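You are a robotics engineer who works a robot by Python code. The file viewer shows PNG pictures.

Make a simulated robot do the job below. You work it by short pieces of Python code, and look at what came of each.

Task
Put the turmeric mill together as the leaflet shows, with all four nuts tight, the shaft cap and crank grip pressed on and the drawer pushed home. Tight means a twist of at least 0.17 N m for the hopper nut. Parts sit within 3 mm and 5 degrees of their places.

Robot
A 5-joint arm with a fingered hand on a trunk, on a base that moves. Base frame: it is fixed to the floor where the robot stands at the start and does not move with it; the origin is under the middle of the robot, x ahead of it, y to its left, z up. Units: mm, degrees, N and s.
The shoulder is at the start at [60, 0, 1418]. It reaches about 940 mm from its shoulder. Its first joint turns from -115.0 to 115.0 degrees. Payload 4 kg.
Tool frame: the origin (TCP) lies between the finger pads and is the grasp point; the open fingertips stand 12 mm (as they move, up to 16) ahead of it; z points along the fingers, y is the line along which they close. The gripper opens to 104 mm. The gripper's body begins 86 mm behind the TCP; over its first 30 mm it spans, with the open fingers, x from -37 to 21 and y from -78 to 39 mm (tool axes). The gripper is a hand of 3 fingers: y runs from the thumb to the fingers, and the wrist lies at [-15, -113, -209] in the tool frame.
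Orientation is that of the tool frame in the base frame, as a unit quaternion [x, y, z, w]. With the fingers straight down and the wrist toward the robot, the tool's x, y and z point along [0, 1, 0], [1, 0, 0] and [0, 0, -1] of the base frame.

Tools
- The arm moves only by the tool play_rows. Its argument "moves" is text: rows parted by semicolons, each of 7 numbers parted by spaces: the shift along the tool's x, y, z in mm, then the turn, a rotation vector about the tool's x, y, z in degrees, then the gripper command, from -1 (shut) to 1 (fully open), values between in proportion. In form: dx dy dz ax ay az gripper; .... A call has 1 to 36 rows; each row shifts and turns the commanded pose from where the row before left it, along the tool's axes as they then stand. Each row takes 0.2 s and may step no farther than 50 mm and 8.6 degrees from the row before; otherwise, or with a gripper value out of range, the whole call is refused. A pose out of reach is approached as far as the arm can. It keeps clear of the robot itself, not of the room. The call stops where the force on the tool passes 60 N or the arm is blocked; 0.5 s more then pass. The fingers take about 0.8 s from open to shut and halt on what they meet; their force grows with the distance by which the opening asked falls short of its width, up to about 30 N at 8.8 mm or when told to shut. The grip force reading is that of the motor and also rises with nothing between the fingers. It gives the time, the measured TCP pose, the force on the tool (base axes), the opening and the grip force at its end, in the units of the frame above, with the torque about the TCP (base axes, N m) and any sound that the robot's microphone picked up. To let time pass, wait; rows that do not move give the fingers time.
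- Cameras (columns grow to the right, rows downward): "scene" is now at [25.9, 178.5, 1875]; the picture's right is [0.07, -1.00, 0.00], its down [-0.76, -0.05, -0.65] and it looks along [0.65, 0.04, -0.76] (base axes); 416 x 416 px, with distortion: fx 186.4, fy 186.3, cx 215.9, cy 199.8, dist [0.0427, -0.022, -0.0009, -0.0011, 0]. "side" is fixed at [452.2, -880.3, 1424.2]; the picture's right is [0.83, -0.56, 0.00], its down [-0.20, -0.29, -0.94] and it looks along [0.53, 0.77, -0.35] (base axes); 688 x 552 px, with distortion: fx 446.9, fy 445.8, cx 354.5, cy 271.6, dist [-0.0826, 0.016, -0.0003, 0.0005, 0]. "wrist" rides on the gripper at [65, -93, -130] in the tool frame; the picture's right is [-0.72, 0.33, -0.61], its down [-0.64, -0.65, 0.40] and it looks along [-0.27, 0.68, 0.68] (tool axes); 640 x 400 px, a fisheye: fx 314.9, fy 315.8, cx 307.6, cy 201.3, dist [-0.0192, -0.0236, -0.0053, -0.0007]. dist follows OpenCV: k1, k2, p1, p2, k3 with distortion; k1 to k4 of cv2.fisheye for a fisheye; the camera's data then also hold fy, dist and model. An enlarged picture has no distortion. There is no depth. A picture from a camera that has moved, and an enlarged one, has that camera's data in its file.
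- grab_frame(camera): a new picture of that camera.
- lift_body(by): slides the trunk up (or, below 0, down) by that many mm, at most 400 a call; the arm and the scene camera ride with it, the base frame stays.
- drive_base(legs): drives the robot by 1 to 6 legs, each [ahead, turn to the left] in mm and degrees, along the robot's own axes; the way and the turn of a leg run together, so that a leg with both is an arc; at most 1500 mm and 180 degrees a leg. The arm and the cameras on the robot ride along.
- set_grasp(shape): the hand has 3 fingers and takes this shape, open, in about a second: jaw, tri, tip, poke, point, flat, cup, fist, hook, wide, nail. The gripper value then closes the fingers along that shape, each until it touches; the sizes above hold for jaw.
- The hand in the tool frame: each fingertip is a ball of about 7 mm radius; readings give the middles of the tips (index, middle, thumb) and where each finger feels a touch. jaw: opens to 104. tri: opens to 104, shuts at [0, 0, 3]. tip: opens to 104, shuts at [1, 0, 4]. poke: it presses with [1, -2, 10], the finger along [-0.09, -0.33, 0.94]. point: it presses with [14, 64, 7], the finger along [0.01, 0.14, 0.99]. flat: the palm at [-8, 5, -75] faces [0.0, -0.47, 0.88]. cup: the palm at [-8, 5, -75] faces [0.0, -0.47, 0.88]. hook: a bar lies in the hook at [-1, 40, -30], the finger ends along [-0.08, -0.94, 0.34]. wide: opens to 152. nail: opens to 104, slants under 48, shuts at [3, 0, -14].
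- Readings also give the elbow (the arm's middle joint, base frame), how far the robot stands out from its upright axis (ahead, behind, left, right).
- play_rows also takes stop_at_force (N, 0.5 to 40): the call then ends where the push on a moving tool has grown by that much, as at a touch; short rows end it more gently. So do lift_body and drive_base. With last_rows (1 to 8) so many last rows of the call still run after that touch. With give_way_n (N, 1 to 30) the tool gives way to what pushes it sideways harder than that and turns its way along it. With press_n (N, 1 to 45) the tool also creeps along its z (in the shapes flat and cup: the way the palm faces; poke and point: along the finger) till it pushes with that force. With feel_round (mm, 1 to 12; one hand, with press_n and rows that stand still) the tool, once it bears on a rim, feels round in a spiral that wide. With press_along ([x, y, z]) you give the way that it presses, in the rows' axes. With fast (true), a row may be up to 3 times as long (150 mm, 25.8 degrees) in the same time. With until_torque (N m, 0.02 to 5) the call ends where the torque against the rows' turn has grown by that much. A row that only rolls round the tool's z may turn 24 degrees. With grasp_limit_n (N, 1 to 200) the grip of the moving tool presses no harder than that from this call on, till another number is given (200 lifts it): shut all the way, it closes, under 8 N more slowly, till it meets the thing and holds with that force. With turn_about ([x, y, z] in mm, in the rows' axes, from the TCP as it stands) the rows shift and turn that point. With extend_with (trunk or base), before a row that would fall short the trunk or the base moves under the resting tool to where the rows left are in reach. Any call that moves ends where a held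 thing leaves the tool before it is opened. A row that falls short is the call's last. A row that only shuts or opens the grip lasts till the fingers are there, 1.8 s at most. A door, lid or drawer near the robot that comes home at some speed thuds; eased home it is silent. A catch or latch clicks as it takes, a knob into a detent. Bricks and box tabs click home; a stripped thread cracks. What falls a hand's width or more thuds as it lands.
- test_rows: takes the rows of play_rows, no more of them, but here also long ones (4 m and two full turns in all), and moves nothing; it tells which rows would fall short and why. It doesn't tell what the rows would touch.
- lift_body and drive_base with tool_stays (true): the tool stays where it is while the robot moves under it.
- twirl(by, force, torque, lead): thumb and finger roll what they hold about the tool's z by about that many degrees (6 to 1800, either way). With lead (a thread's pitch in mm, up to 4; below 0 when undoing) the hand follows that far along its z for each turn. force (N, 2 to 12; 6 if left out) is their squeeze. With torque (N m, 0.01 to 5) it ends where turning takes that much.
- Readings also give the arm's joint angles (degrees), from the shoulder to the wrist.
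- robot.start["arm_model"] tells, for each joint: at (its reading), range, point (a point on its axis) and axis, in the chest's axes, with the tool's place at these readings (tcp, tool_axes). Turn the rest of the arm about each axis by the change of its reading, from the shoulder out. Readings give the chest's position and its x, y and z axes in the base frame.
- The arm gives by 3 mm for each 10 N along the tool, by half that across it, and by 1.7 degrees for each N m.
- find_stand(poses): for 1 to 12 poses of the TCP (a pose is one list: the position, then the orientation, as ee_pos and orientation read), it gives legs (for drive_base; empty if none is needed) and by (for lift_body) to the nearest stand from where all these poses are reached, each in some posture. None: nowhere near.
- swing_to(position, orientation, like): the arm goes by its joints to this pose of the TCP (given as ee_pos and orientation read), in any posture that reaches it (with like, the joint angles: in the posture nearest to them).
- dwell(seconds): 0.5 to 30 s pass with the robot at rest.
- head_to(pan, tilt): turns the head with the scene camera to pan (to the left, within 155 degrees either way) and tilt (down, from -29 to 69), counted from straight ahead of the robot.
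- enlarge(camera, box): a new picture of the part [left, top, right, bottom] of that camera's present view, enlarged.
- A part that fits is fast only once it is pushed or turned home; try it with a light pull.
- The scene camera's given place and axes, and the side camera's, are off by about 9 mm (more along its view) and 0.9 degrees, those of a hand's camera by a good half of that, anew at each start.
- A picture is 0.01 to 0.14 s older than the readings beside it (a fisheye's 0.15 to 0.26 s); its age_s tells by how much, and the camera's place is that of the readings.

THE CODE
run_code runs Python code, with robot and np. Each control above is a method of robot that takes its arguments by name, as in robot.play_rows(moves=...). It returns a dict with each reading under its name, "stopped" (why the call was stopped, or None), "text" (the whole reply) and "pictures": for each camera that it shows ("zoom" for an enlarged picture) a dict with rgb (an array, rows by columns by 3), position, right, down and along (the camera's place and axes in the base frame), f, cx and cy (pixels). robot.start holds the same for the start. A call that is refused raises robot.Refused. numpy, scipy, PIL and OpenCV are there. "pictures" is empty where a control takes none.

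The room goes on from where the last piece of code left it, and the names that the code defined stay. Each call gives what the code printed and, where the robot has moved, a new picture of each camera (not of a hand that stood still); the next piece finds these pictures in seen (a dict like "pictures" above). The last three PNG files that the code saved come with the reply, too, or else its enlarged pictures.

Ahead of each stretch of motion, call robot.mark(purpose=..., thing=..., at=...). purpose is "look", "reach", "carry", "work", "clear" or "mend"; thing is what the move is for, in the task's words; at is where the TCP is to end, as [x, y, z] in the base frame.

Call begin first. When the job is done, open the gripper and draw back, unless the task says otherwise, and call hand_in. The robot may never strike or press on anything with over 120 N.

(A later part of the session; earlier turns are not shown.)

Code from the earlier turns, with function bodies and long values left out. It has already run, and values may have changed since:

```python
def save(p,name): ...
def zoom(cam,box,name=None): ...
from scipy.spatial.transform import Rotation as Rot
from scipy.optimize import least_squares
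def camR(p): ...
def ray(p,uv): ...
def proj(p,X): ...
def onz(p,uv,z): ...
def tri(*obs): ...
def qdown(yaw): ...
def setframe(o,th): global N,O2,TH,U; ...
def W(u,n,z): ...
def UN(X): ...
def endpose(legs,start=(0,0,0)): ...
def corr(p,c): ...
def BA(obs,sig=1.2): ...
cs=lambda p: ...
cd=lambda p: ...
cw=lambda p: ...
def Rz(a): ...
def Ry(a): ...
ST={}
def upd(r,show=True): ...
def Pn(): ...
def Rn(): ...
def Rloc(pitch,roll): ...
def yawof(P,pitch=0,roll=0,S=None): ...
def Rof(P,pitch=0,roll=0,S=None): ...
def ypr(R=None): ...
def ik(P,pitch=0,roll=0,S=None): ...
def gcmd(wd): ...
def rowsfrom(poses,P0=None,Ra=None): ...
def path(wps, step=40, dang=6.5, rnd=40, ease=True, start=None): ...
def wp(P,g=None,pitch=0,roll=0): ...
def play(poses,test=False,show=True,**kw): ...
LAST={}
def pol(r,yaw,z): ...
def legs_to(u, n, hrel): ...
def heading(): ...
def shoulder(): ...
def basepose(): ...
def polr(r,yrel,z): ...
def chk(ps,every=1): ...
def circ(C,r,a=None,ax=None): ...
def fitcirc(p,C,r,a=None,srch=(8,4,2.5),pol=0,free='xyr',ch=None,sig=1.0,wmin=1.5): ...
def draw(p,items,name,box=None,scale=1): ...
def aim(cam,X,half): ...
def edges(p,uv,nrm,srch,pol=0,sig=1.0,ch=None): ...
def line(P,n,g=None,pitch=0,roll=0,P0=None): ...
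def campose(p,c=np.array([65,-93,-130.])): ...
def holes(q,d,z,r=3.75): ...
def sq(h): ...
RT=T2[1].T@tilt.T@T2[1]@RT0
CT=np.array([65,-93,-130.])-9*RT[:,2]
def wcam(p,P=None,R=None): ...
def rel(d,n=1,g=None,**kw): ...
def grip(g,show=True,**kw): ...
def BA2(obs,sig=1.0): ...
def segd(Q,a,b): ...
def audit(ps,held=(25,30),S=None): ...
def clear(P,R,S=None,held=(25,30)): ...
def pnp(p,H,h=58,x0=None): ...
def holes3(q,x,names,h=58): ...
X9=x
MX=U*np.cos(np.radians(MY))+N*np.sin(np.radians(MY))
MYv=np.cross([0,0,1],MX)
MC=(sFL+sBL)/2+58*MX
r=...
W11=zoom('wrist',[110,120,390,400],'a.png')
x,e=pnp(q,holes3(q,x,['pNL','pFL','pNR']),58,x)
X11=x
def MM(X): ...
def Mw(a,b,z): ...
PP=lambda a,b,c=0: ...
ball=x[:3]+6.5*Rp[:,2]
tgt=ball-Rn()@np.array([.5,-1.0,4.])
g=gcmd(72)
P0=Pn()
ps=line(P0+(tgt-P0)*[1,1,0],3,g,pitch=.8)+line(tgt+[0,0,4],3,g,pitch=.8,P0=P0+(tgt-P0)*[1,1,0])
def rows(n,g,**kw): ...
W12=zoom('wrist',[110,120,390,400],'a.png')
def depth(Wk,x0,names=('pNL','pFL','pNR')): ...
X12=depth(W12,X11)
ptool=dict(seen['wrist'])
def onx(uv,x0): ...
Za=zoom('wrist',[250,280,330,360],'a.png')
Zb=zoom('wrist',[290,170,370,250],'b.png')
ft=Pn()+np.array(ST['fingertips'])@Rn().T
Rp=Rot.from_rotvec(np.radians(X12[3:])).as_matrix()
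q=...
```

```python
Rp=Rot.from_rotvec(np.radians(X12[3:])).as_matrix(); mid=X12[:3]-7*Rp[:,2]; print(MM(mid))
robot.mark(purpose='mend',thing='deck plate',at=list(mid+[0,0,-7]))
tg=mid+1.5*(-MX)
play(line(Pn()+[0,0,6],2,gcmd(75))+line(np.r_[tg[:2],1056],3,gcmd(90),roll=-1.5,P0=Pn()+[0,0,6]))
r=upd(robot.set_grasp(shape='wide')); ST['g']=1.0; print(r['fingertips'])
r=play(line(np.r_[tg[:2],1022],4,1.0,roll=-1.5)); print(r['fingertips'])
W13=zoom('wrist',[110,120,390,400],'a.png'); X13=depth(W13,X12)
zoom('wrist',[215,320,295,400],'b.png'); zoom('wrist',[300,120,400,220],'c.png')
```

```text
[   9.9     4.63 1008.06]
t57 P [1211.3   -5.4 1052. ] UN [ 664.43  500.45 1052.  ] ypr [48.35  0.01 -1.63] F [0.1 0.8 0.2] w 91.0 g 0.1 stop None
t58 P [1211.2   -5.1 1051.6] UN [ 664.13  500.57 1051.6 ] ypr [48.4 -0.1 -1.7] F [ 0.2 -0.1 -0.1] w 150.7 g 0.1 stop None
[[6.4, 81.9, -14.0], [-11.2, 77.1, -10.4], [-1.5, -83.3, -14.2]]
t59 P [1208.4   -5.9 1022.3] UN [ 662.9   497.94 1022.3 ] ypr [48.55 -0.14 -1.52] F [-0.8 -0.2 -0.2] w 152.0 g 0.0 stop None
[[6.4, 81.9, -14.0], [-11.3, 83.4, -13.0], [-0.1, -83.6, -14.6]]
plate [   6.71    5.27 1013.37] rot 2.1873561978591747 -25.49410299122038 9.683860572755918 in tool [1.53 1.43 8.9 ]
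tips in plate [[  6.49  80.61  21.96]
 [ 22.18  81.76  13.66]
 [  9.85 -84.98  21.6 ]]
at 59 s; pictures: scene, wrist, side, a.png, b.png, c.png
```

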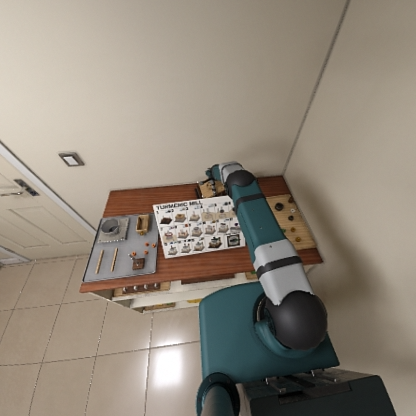

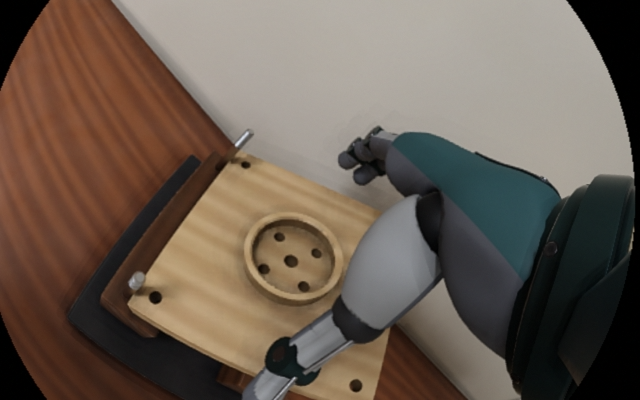

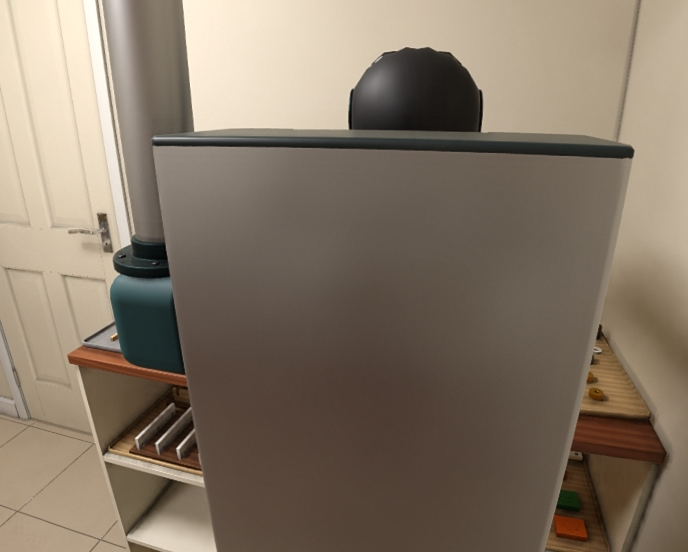

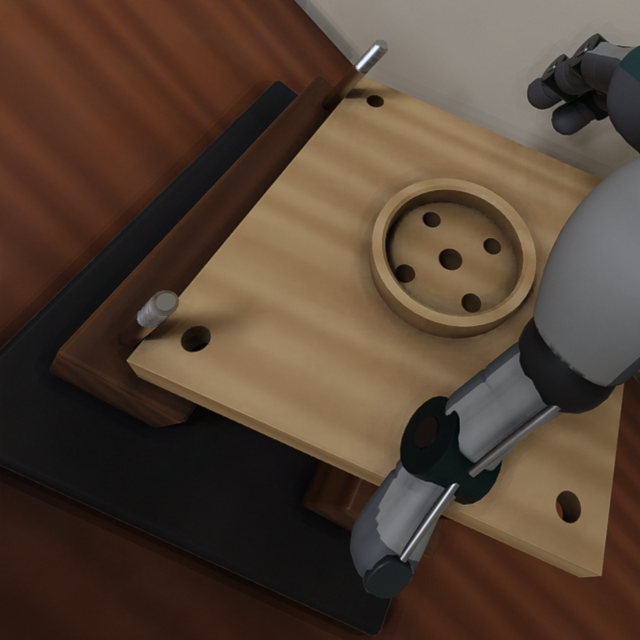

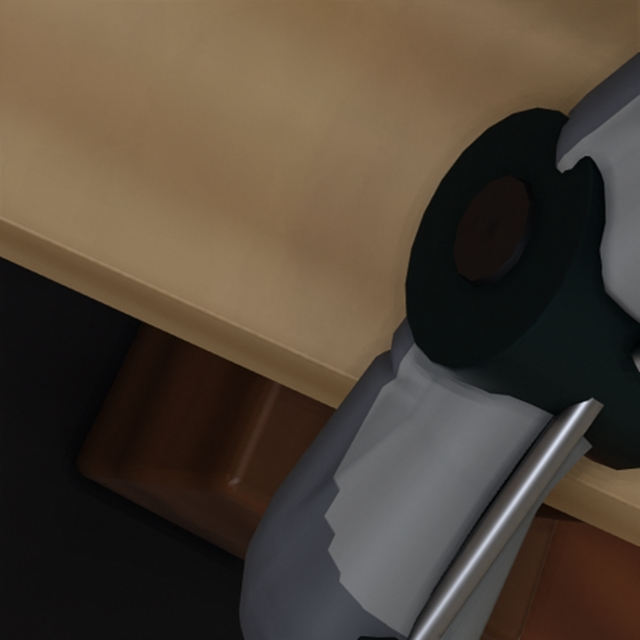

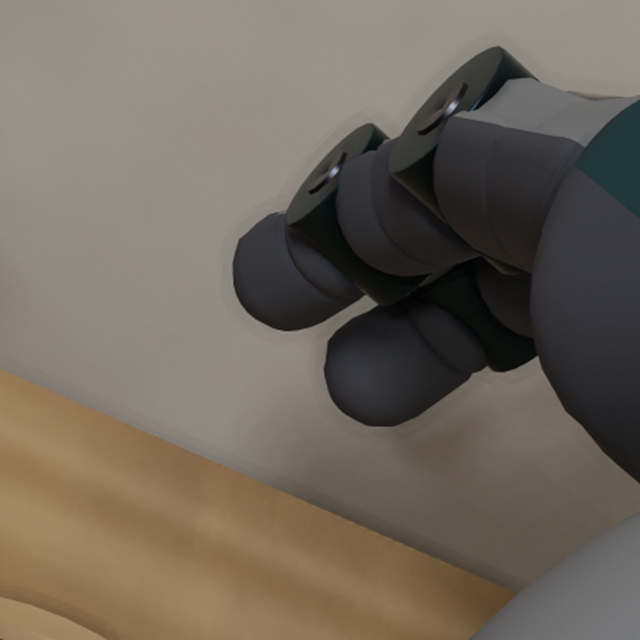

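```python
r=upd(robot.play_rows(moves='0.5 1 8 0 0 0 1; 0 0.5 6 0 0 0 1; 0 0 5 0 0 0 1; 0 0 4 0 0 0 1',stop_at_force=3)); print(r['fingertips'],r.get('touch'))
r=grip(-1,grasp_limit_n=18)
W14=zoom('wrist',[110,120,390,400],'a.png'); X14=depth(W14,X13)
zoom('wrist',[215,300,315,400],'b.png'); zoom('wrist',[300,120,400,220],'c.png')
```

```text
t60 P [1209.5   -6.4 1000.2] UN [ 664.    498.44 1000.2 ] ypr [48.71 -0.04 -1.45] F [-0.1  0.4  1.4] w 152.0 g 0.1 stop None
[[6.4, 81.9, -14.0], [-11.3, 83.4, -13.0], [-0.6, -84.7, -16.1]] [None, None, [-3.0, -69.9, -15.7]]
t61 P [1209.    -5.7 1001.1] UN [ 663.14  498.52 1001.1 ] ypr [48.71 -0.04 -1.45] F [-0.7  2.4  4.4] w 144.8 g 17.9 stop None
tips [[6.1, 75.8, -8.7], [-10.9, 74.9, -6.1], [1.2, -81.6, -13.8]] touch [[6.4, 69.4, -14.1], [-11.5, 69.9, -5.7], [-1.8, -70.4, -15.3]]
plate [   5.78    5.04 1018.35] rot 3.3586586413997286 -29.31668588273383 9.650071894712612 in tool [  2.39   0.61 -17.29]
tips in plate [[ -6.46  75.12  -7.54]
 [  7.21  73.81 -17.93]
 [ -1.62 -82.26  -1.69]]
at 61 s; pictures: scene, wrist, side, a.png, b.png, c.png
```

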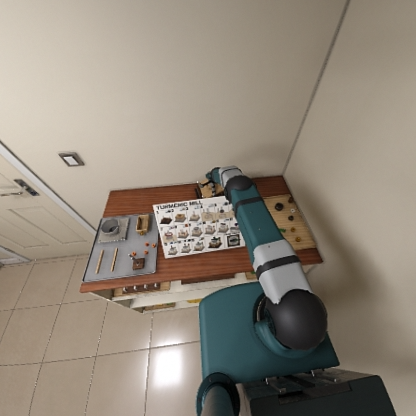

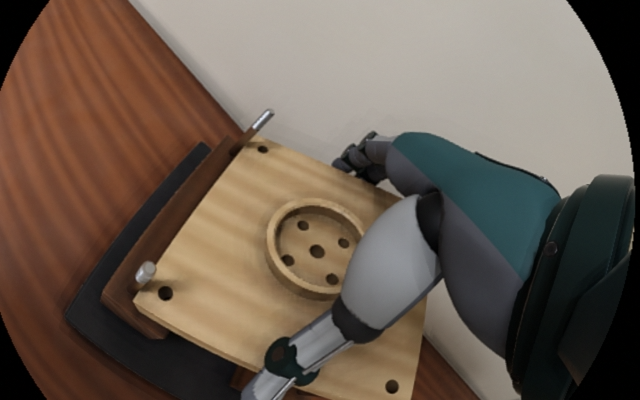

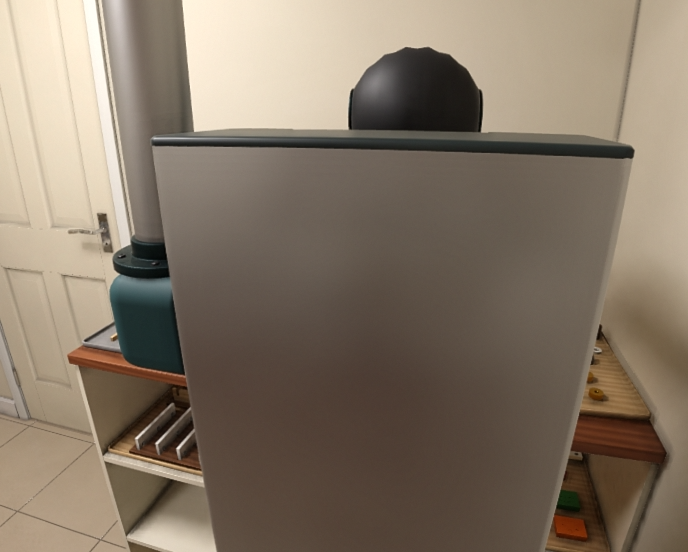

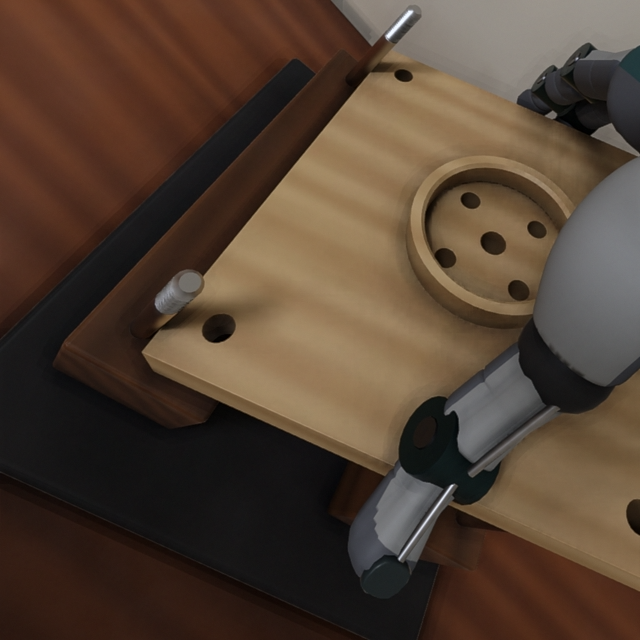

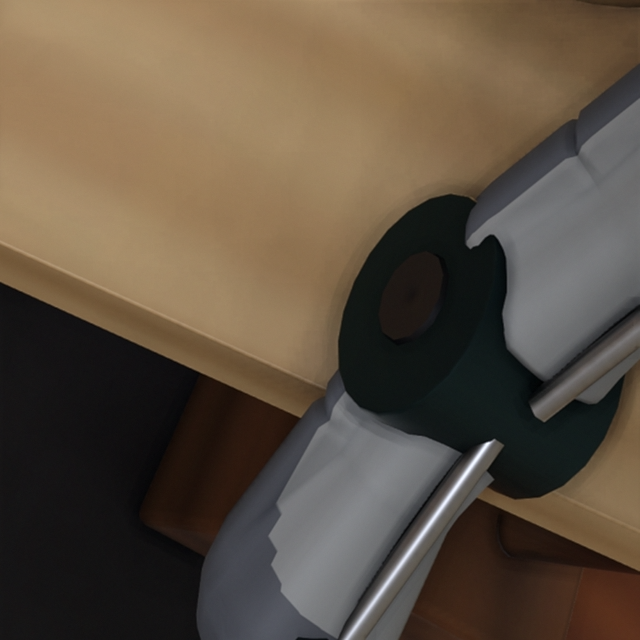

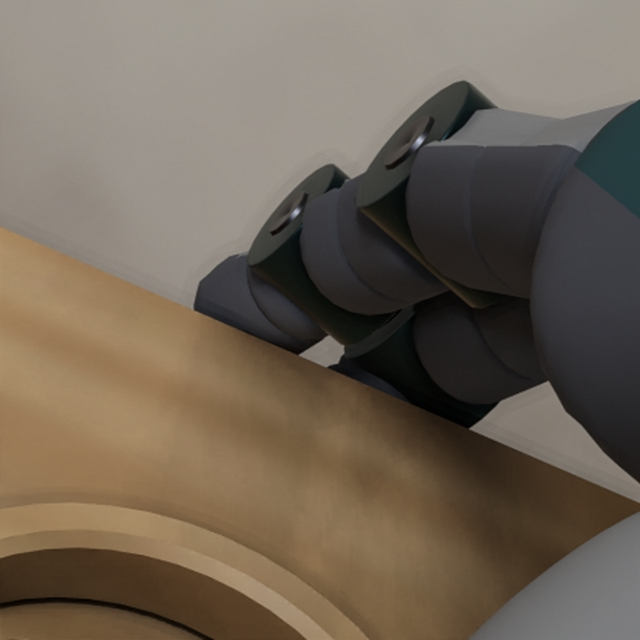

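```python
def wz(name='a.png',box=(110,120,410,400)):
    Z=zoom('wrist',list(box),name); Z['T']=(Pn(),Rn()); return Z
W14b=wz(None); X14=depth(W14b,X13,('pNL','pFL','pNR','pC'))
r=upd(robot.play_rows(moves='-1 0 -3 0 0 0 -1; -1 0 -4 0 0 0 -1; -1 0 -4 0 0 0 -1')); print(r['fingertips'],r.get('touch'))
W15=wz(); x0=X14.copy(); x0[:3]+=[0,0,9]-3*(-MX); X15=depth(W15,x0,('pNL','pFL','pNR','pC'))
```

```text
plate [   7.65    4.73 1014.86] rot 4.039308367397735 -25.704454919103952 9.350817558652624 in tool [  0.56   0.35 -13.77]
tips in plate [[ -6.91  75.34  -5.12]
 [  7.39  74.03 -14.62]
 [ -0.84 -81.87   3.41]]
t62 P [1212.3   -6.6 1013.9] UN [ 665.99  500.42 1013.9 ] ypr [48.18 -0.76 -1.51] F [-2.1  5.2  9. ] w 133.0 g 18.2 stop None
[[6.5, 65.4, -2.2], [-11.2, 66.8, -3.1], [3.3, -68.9, -5.3]] [[6.8, 60.1, -4.7], [-10.9, 61.0, -1.4], [-0.8, -70.8, 0.2]]
plate [  11.72    4.65 1020.46] rot -0.7201742931489633 -25.284409380419998 9.100579034598745 in tool [-0.31 -1.18 -6.54]
tips in plate [[ -6.71  66.72   0.68]
 [  9.82  67.99  -5.74]
 [ -5.1  -67.62  -1.52]]
at 62 s; pictures: scene, wrist, side, a.png
```

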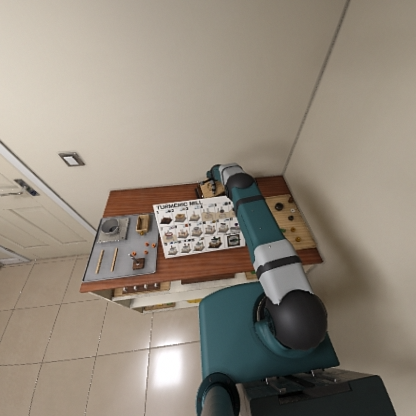

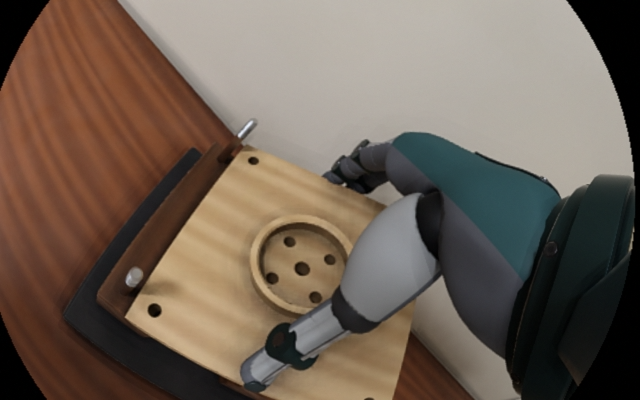

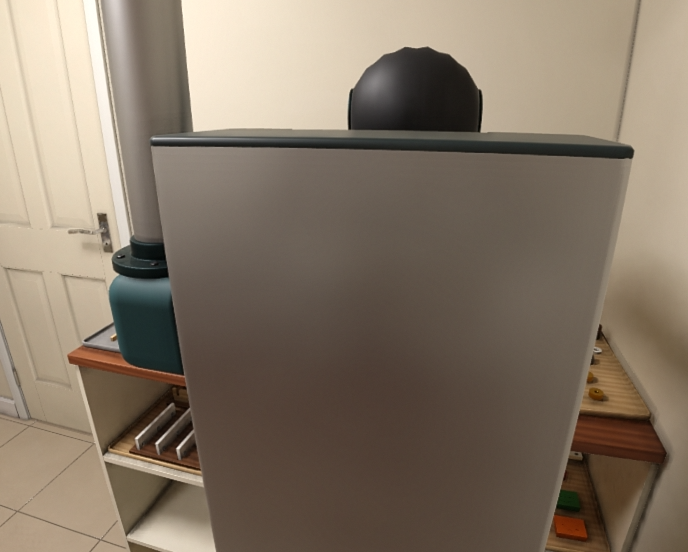

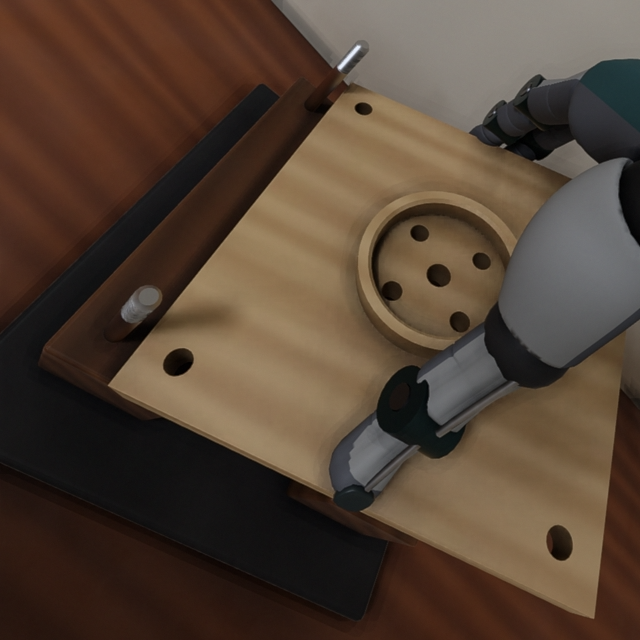

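```python
robot.mark(purpose='mend',thing='deck plate',at=list(Mw(8,-16,1020)))
upd(robot.play_rows(moves='0 0 0 0 0 0 0.8; 0 0 0 0 0 0 1; 0 0 -2 0 0 0 1')); ST['g']=1.0
ps=path([wp(Mw(9,2,1040),pitch=2,g=1),wp(Mw(7,-14,1056),pitch=7.7,g=1,roll=-1.5)],step=15,rnd=10); audit(ps); print(clear(Mw(7,-16,1017),Rof(Mw(7,-16,1017),7.7)))
play(ps)
r=upd(robot.set_grasp(shape='tip')); rows(2,1.0)
W16=wz(); q=wcam(W16)
x0=X13.copy(); x0[:3]+=3*MX; draw(q,[np.array([x0[:3]+Rot.from_rotvec(np.radians(x0[3:])).as_matrix()@(U*a+N*b) for a,b in sq(58).values()])],'a.png')
```

```text
t65 P [1211.7   -7.2 1012.8] UN [ 666.05  499.57 1012.8 ] ypr [48.26  0.12 -1.56] F [ 0.3  0.1 -0.6] w 151.8 g 0.0 stop None
rows 5 leaflet gap 52 body at [ 664.91  480.19 1056.  ] D 609..655 wall 35
(np.float64(24.60790211714901), 'fore')
t66 P [1196.6  -19.6 1055.7] UN [ 665.48  480.04 1055.7 ] ypr [48.66  7.89 -1.63] F [ 0.2 -0.1 -0.6] w 151.8 g 0.0 stop None
t67 P [1196.5  -19.6 1055.6] UN [ 665.41  479.97 1055.6 ] ypr [48.73  7.74 -1.54] F [-0.1  1.2 -0.3] w 98.2 g 0.1 stop None
t68 P [1196.5  -19.5 1055.7] UN [ 665.34  480.03 1055.7 ] ypr [48.73  7.74 -1.54] F [-0.3  0.7 -0.9] w 98.3 g 0.1 stop None
tips [[1.3, 58.0, 2.6], [-9.1, -3.1, -46.7], [-0.4, -59.7, 2.5]] touch None
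at 68 s; pictures: scene, wrist, side, a.png
```

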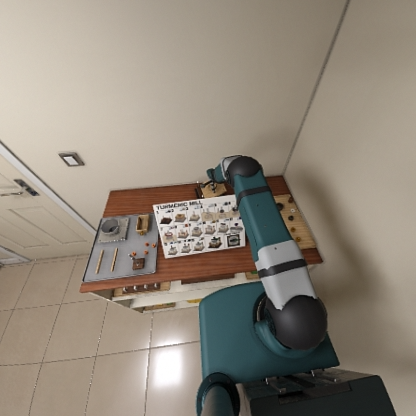

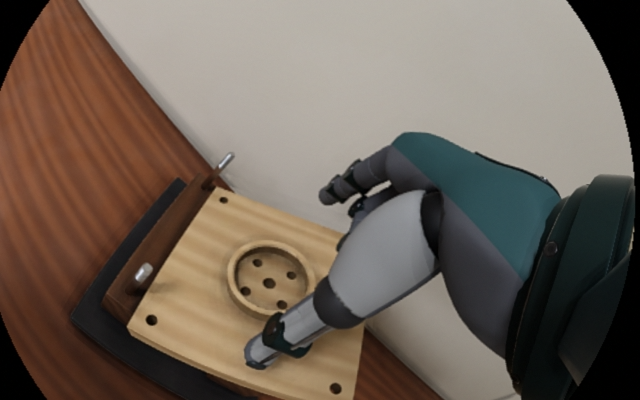

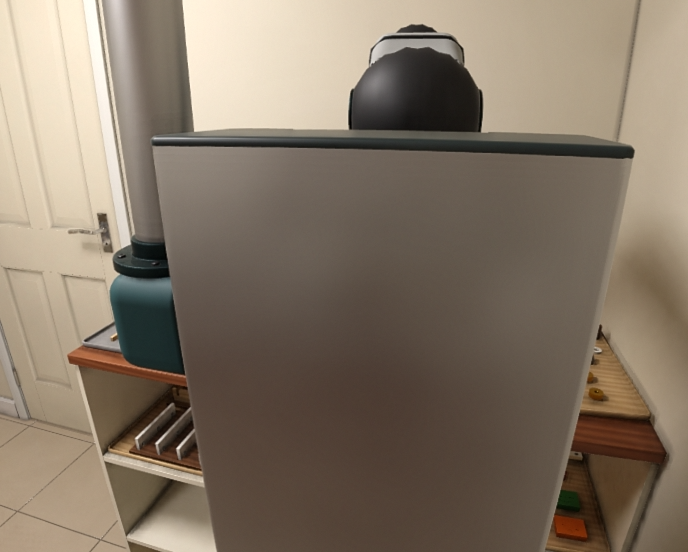

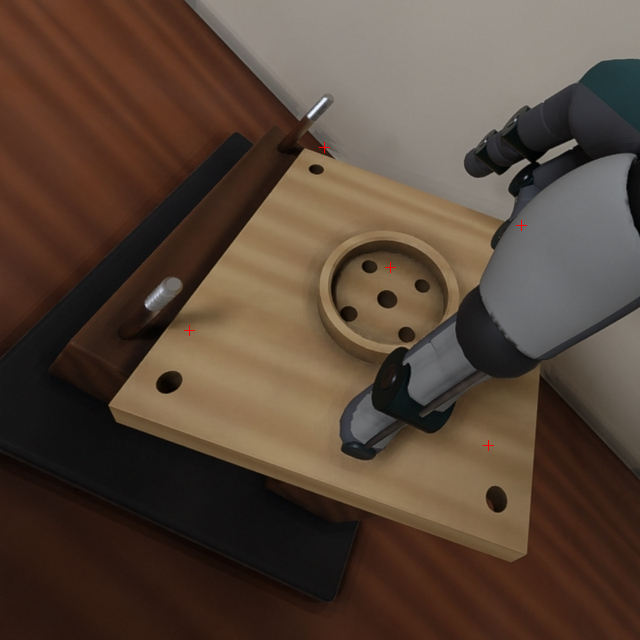

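```python
x,e=pnp(q,dict(pNL=(170,382),pFL=(316,169),pNR=(496,499),pC=(387,298)),58,X13)
X16=depth(W16,x,('pNL','pFL','pNR','pC')); x=X16
Rp=Rot.from_rotvec(np.radians(x[3:])).as_matrix(); PP=lambda a,b,c=0:x[:3]+Rp@(U*a+N*b+np.array([0,0,c]))
for n,v in dict(C=(0,0,0),NLt=(-70,-70,0),FLt=(-70,70,0),NLb=(-70,-70,-14),FLb=(-70,70,-14),NRb=(70,-70,-14),FRb=(70,70,-14),hNR=(58,-58,-14),hFR=(58,58,-14)).items(): print(n,MM(PP(*v)))
print('studs',MM(onz(q,(173,285),1021)),MM(onz(q,(329,97),1021)))
zoom('scene',[188,162,238,212],'b.png')
```

```text
plate [  12.79  -11.75 1016.24] rot 2.5011012909964134 -26.86029606591196 10.303467736983224 in tool [-4.6  -2.76 39.55]
tips in plate [[ 15.7   55.44  42.08]
 [ 40.98 -11.97  75.07]
 [  7.25 -61.22  28.85]]
C [  12.79  -11.75 1016.24]
NLt [-48.9  -82.37 984.48]
FLt [-50.33  57.62 984.56]
NLb [-42.55 -82.3  972.  ]
FLb [-43.99  57.7  972.08]
NRb [  82.25  -81.06 1035.43]
FRb [  80.82   58.94 1035.51]
hNR [  71.43  -69.16 1030.  ]
hFR [  70.24   46.83 1030.07]
studs [ -58.35  -57.42 1021.  ] [ -58.69   59.13 1021.  ]
at 68 s; pictures: b.png
```

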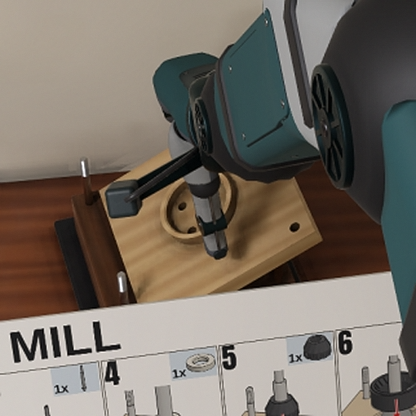

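```python
tips=np.array([[0.6,58.7,2.0],[0.2,-60.4,1.9]])
def solve_grip(pitch):
    P=Pn().copy()
    for _ in range(5):
        R=Rof(P,pitch,-2.5); P=PP(0,38.2,8.4)-R@tips[0]
    return P,R
P,R=solve_grip(7.0); print(MM(P),'thumb in plate',((P+R@tips[1])-x[:3])@Rp@np.stack([U,N,[0,0,1]],1),clear(P,R))
play(path([wp(P+[0,0,20],pitch=7,roll=-2.5,g=1)],step=12))
W17=wz(); X17=depth(W17,X16,('pNL','pFL','pNR','pC'))
```

```text
[   8.64  -32.11 1018.63] thumb in plate [ -8.08 -80.03  -3.51] (np.float64(18.33076341050888), 'body')
t69 P [1186.   -33.2 1039.3] UN [ 668.77  463.12 1039.3 ] ypr [48.27  7.04 -2.67] F [-0.4 -0.4 -0.3] w 98.3 g 0.0 stop None
plate [  12.5   -11.1  1017.61] rot 2.451051414042248 -26.9225116671827 10.01299789245344 in tool [-3.66 17.63 24.15]
tips in plate [[  7.31  37.56  25.58]
 [ 33.25 -29.23  59.33]
 [  0.86 -79.31  13.03]]
at 69 s; pictures: scene, wrist, side, a.png
```

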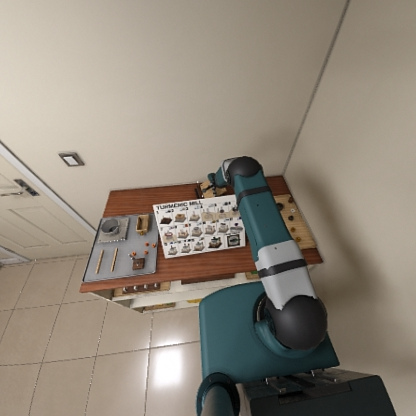

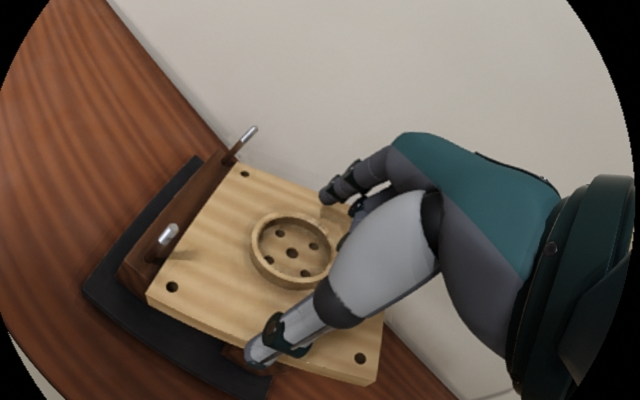

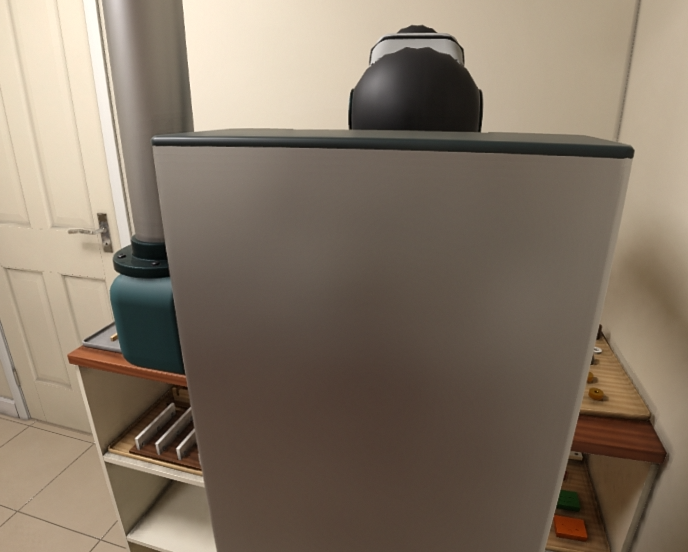

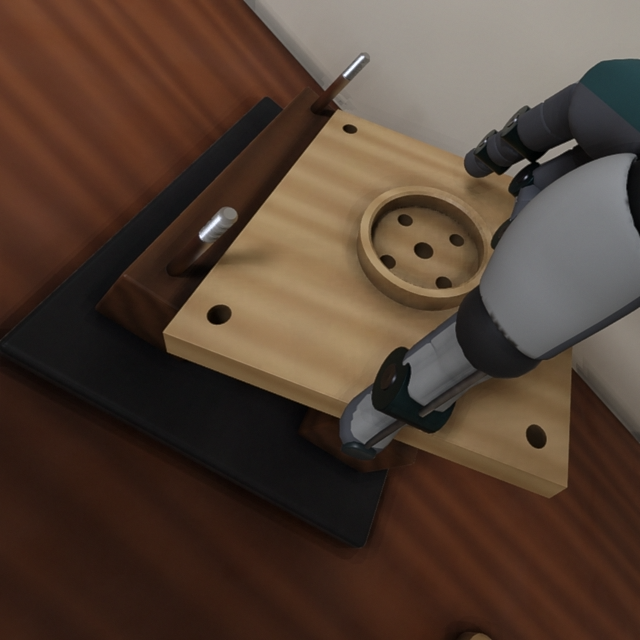

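```python
r=play(line(Pn()+[0,0,-22]+0.6*MYv+0.6*MX,9,1.0,pitch=7,roll=-2.5),stop_at_force=2.0); print(r['fingertips'],r.get('touch'))
W18=wz(); X18=depth(W18,X17,('pNL','pFL','pNR','pC'))
```

```text
t72 P [1186.7  -33.1 1017. ] UN [ 669.16  463.71 1017.  ] ypr [48.43  7.11 -2.45] F [-1.8 -0.1  0.9] w 98.7 g 0.1 stop None
[[1.4, 58.7, 2.1], [-9.1, -3.1, -46.7], [0.3, -60.1, 0.6]] [[-3.0, 57.7, 8.2], None, [0.4, -50.4, -2.6]]
plate [  12.19  -10.81 1016.09] rot 2.3707898003456873 -26.735803680307043 10.019914809912859 in tool [-3.55 19.93  3.49]
tips in plate [[ -1.22  38.39   7.37]
 [ 24.47 -29.13  40.42]
 [ -7.78 -79.69  -4.05]]
at 71 s; pictures: scene, wrist, side, a.png
```

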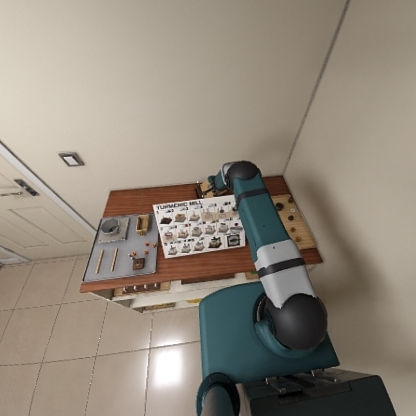

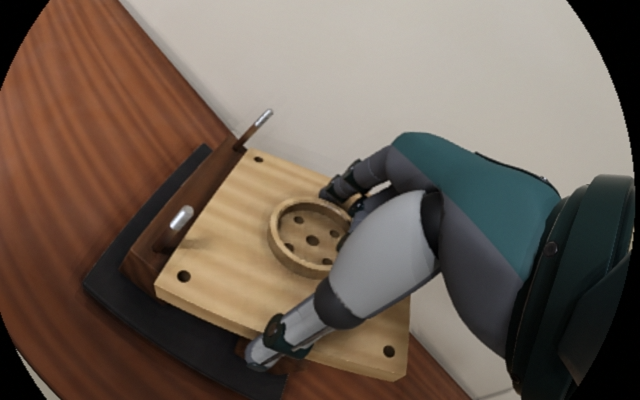

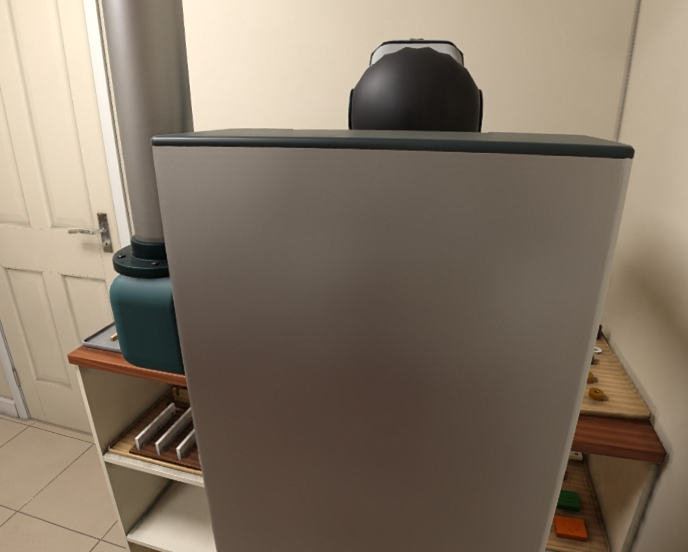

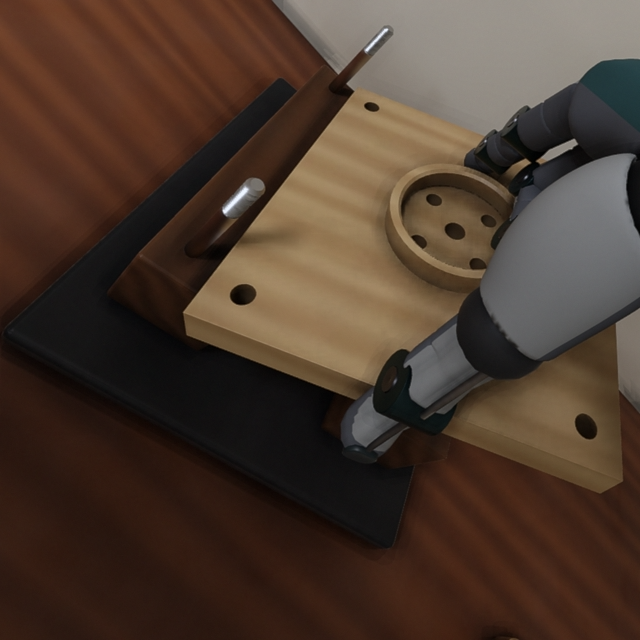

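```python
r=grip(-1,grasp_limit_n=12)
r=play(line(Pn()+[0,0,10]+4*MYv,4,-1,pitch=7,roll=-2.5)); print(r['fingertips'],r.get('touch'))
W19=wz(); x0=X18.copy(); x0[:3]+=[0,0,10]+4*MYv; X19=depth(W19,x0,('pNL','pFL','pNR','pC'))
```

```text
t72 P [1186.3  -33.6 1019.1] UN [ 669.27  463.08 1019.1 ] ypr [48.63  7.32 -2.34] F [-1.9 -1.1  3.2] w 93.5 g 11.8 stop None
tips [[-0.2, 54.8, 3.5], [-8.4, -3.5, -48.3], [0.6, -56.8, 2.2]] touch [[0.9, 49.0, -0.3], None, [-0.2, -51.1, -1.1]]
t73 P [1189.2  -30.3 1026.5] UN [ 668.69  467.43 1026.5 ] ypr [48.52  6.7  -2.33] F [-0.3 -0.1 -1.6] w 91.7 g 11.5 stop None
[[0.5, 52.8, 4.2], [-9.3, -3.2, -58.6], [-0.3, -56.1, 2.0]] [[0.6, 47.6, -0.2], None, [0.8, -51.3, -0.7]]
plate [  11.82   -6.74 1022.61] rot 1.4851305845048135 -22.176266103938026 10.816015657422724 in tool [-2.91 19.92  6.33]
tips in plate [[ -0.09  32.44   6.73]
 [ 26.74 -31.3   55.64]
 [ -6.42 -75.84  -3.25]]
at 73 s; pictures: scene, wrist, side, a.png
```

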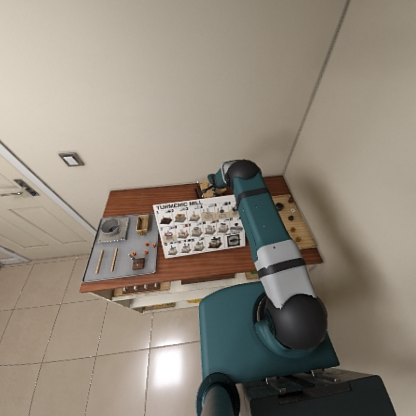

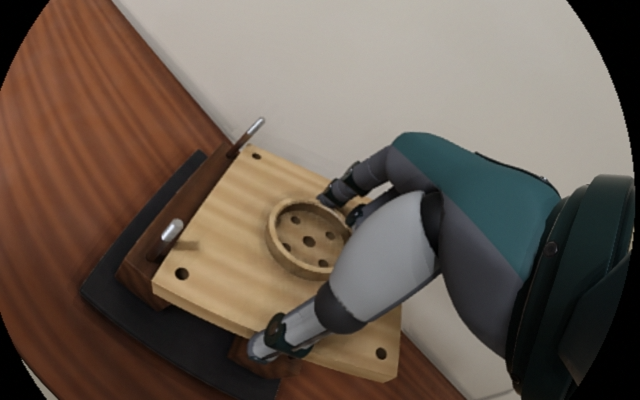

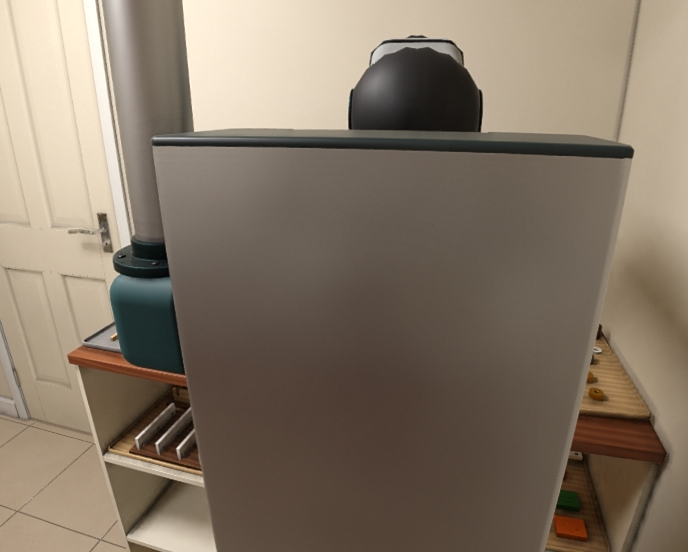

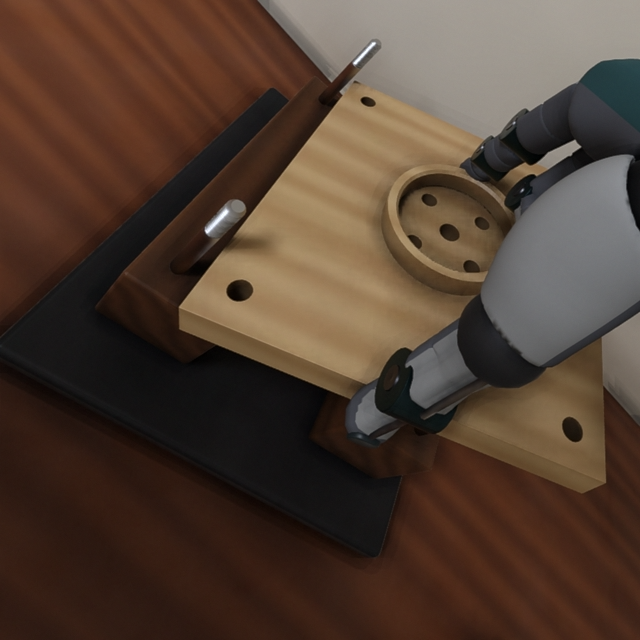

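```python
P0=Pn(); P1=P0+[0,0,7]+5*MX+4*MYv; P2=P1+[0,0,10]+1*MX+2.5*MYv
r=play(line(P1,3,-1,pitch=7,roll=-2.3)+line(P2,4,-1,pitch=7,roll=-2.3,P0=P1)); print(r['fingertips'],r.get('touch'))
W20=wz(); q=wcam(W20)
```

```text
t75 P [1198.5  -30.5 1043.5] UN [ 674.95  474.31 1043.5 ] ypr [48.16  6.96 -2.33] F [ 1.4 -0.9 -1.9] w 91.6 g 12.2 stop None
[[0.5, 52.8, 4.2], [-8.6, -2.1, -59.6], [-0.3, -56.1, 2.0]] [[0.9, 47.7, 0.2], None, [0.5, -50.9, 1.2]]
at 75 s; pictures: scene, wrist, side, a.png
```

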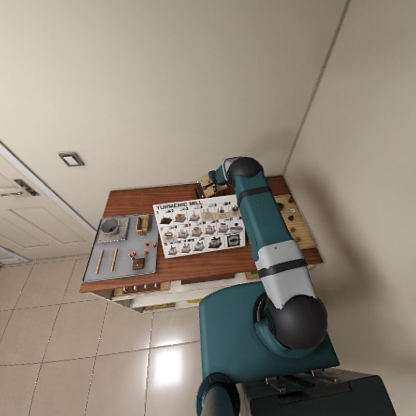

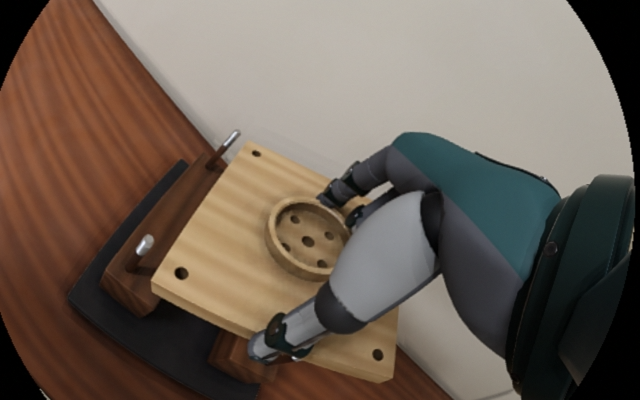

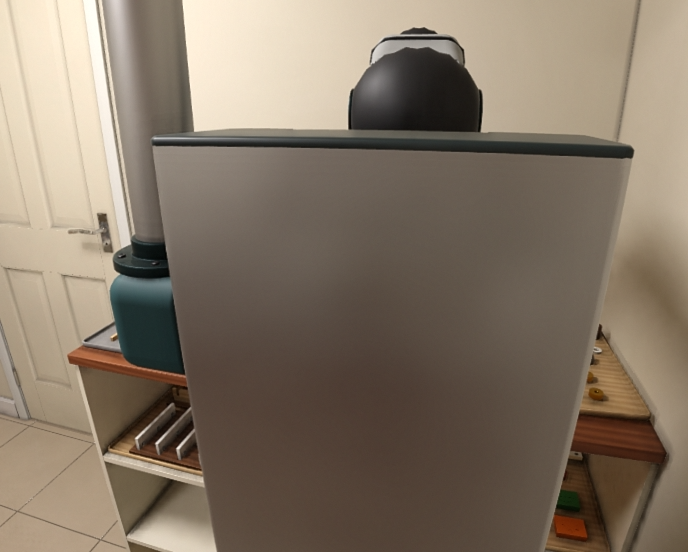

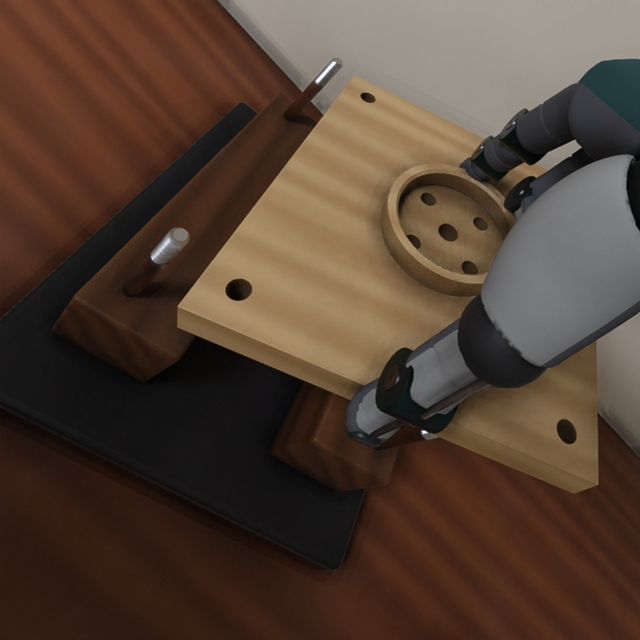

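```python
x,e=pnp(q,dict(pNL=(238,290),pFL=(368,97),pNR=(567,431),pC=(448,232)),58,X19)
X20=depth(W20,x,('pNL','pFL','pNR','pC')); x=X20
def plate_pts(x):
    Rp=Rot.from_rotvec(np.radians(x[3:])).as_matrix(); PP=lambda a,b,c=0:x[:3]+Rp@(U*a+N*b+np.array([0,0,c]))
    for n,v in dict(NLb=(-70,-70,-14),FLb=(-70,70,-14),hNL=(-58,-58,-14),hFL=(-58,58,-14),hNR=(58,-58,-14),hFR=(58,58,-14)).items(): print(n,MM(PP(*v)))
    return PP
PP=plate_pts(x)
print('studs',MM(onz(q,(180,235),1021)),MM(onz(q,(338,62),1021)))
```

```text
plate [  19.01   -1.05 1039.2 ] rot 2.307632944603026 -20.191695994593122 10.801561132878586 in tool [-2.61 19.84  6.82]
tips in plate [[  0.26  32.54   6.6 ]
 [ 24.93 -29.53  58.61]
 [ -6.16 -75.85  -1.95]]
NLb [ -40.49  -71.93 1001.35]
FLb [ -43.08   68.05 1002.25]
hNL [ -29.45  -59.75 1005.58]
hFL [ -31.61   56.23 1006.33]
hNR [  79.33  -57.99 1045.81]
hFR [  77.18   57.99 1046.55]
studs [ -57.76  -57.43 1021.  ] [ -57.73   58.92 1021.  ]
at 75 s; pictures: none, as the robot has not moved
```

```python
P0=Pn(); P1=P0+[0,0,25]; P2=P1-23*MX+6*MYv; P3=P2+[0,0,-27]
ps=line(P1,3,-1,pitch=7,roll=-2.3)
for k in range(1,4):
    P=P1+(P2-P1)*k/3; ps.append((P,Rof(P,7,-2.3+3.8*k/3),-1))
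ps+=line(P3,7,-1,pitch=7,roll=1.5,P0=P2); audit(ps)
r=play(ps); print(r['fingertips'],r.get('touch'))
W21=wz(); q=wcam(W21)
```

```text
rows 13 leaflet gap 42 body at [ 651.26  476.26 1041.5 ] D 600..613 wall 62
t78 P [1184.1  -11.8 1042.3] UN [ 651.39  475.74 1042.3 ] ypr [49.57  6.83  1.61] F [-0.3 -0.1 -0.3] w 91.7 g 11.8 stop None
[[0.5, 52.8, 4.2], [-8.6, -2.1, -59.6], [0.9, -56.5, 3.2]] [[1.6, 48.1, 2.4], None, [0.2, -51.2, 1.1]]
at 78 s; pictures: scene, wrist, side, a.png
```

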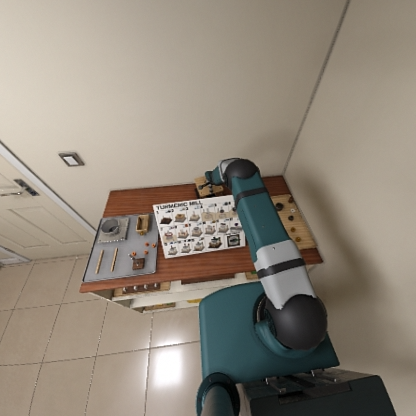

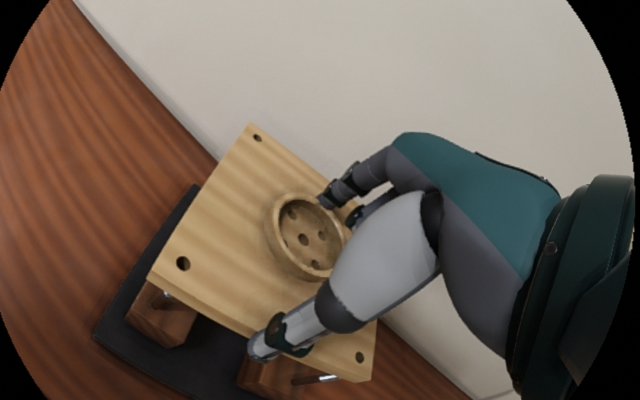

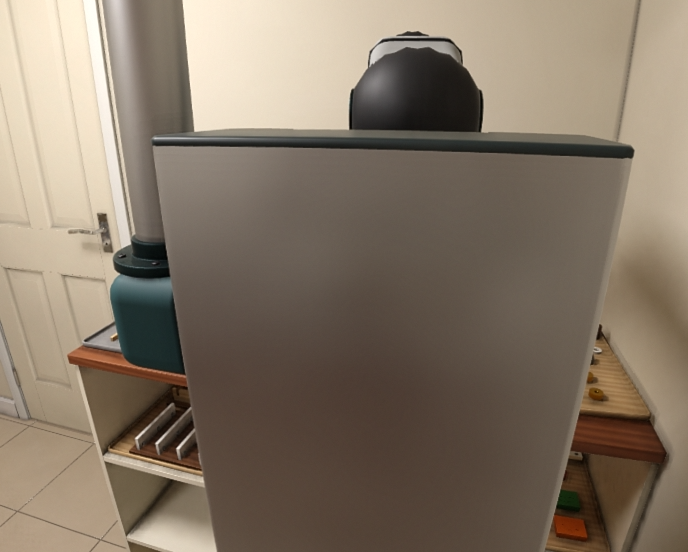

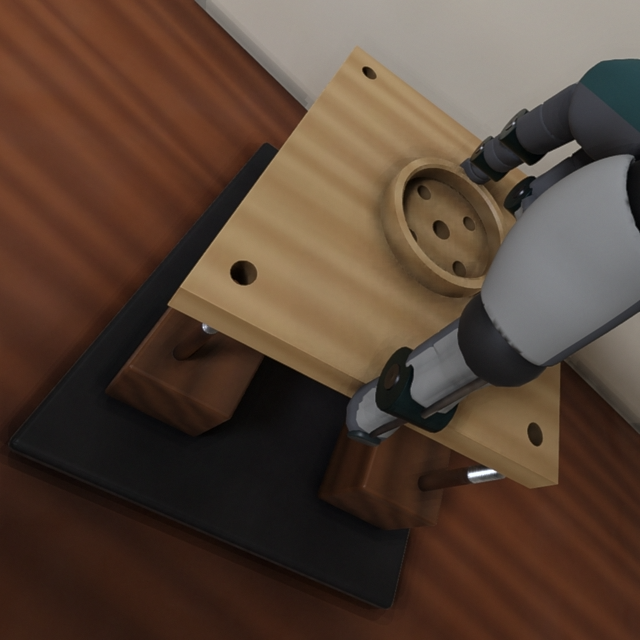

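```python
x,e=pnp(q,dict(pNL=(243,273),pFL=(369,72),pNR=(535,434),pC=(441,229)),58,np.r_[Mw(-4,5,1037),0,0,11])
X21=depth(W21,x,('pNL','pFL','pNR','pC')); x=X21; PP=plate_pts(x)
def sil(q,C,r,zs,r2=None):
    d=np.array(C[:2])-q['position'][:2]; L=np.linalg.norm(d); d/=L; t=np.array([-d[1],d[0]]); out=[]
    rr=np.full(len(zs),r,float) if r2 is None else np.linspace(r,r2,len(zs))
    for s in (1,-1):
        a=rr/L; off=(s*np.sqrt(1-a*a)[:,None]*t-a[:,None]*d)*rr[:,None]; out.append(np.c_[np.array(C[:2])+off,zs])
    return out
def fitmodel(q,model,x0,srch=(8,4,2.5),pol=0,sig=1.0,wmin=1.0,prior=None,name=None,scale=1,ch=None):
    # model(x)-> list of 3D polylines
    x=np.array(x0,float)
    for s in srch:
        L=model(x); UV=[proj(q,l) for l in L]; NR=[]
        for uv in UV:
            tg=np.gradient(uv,axis=0); tg/=np.linalg.norm(tg,axis=1)[:,None]; NR.append(np.c_[tg[:,1],-tg[:,0]])
        uv,nr=np.vstack(UV),np.vstack(NR); E,w=edges(q,uv,nr,s,pol,sig,ch); ok=w>wmin
        def res(v):
            e=(((proj(q,np.vstack(model(v)))-E)*nr).sum(1))[ok]
            return e if prior is None else np.r_[e,(v-x0)/np.array(prior)]
        so=least_squares(res,x,loss='cauchy',f_scale=.8); x=so.x
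    if name: draw(q,[np.vstack(model(x)),E[ok]] if 0 else [np.vstack(model(x))],name,scale=scale)
    return x,round(float(np.median(np.abs(so.fun))),2),int(ok.sum())
Za=wz(None,(180,245,250,315)); Zb=wz(None,(280,340,350,400))
qa,qb=wcam(Za),wcam(Zb)
def m_stud(q,a,b,z0,z1): return lambda v: sil(q,Mw(a+v[0],b+v[1],0),3,np.linspace(z0,z1,25))
draw(qa,[np.vstack(m_stud(qa,-58,-58,971,1012)([0,0])),circ(Mw(-58,-58,971),3)],'b.png'); draw(qb,[np.vstack(m_stud(qb,58,-58,971,1018)([0,0])),circ(Mw(58,-58,971),3)],'c.png')
```

```text
plate [  -6.26    4.74 1036.24] rot 0.49781421115436425 -2.5546068194946927 11.647304312800157 in tool [-0.01 19.94  8.49]
tips in plate [[  2.42  32.08   7.93]
 [ 10.5  -30.35  64.53]
 [ -6.89 -76.26  -3.17]]
NLb [ -73.4   -67.26 1018.8 ]
FLb [ -77.64   72.68 1019.38]
hNL [ -61.79  -54.9  1019.39]
hFL [ -65.3    61.05 1019.87]
hNR [  54.04  -51.41 1024.63]
hFR [  50.53   64.53 1025.11]
at 78 s; pictures: b.png, c.png
```

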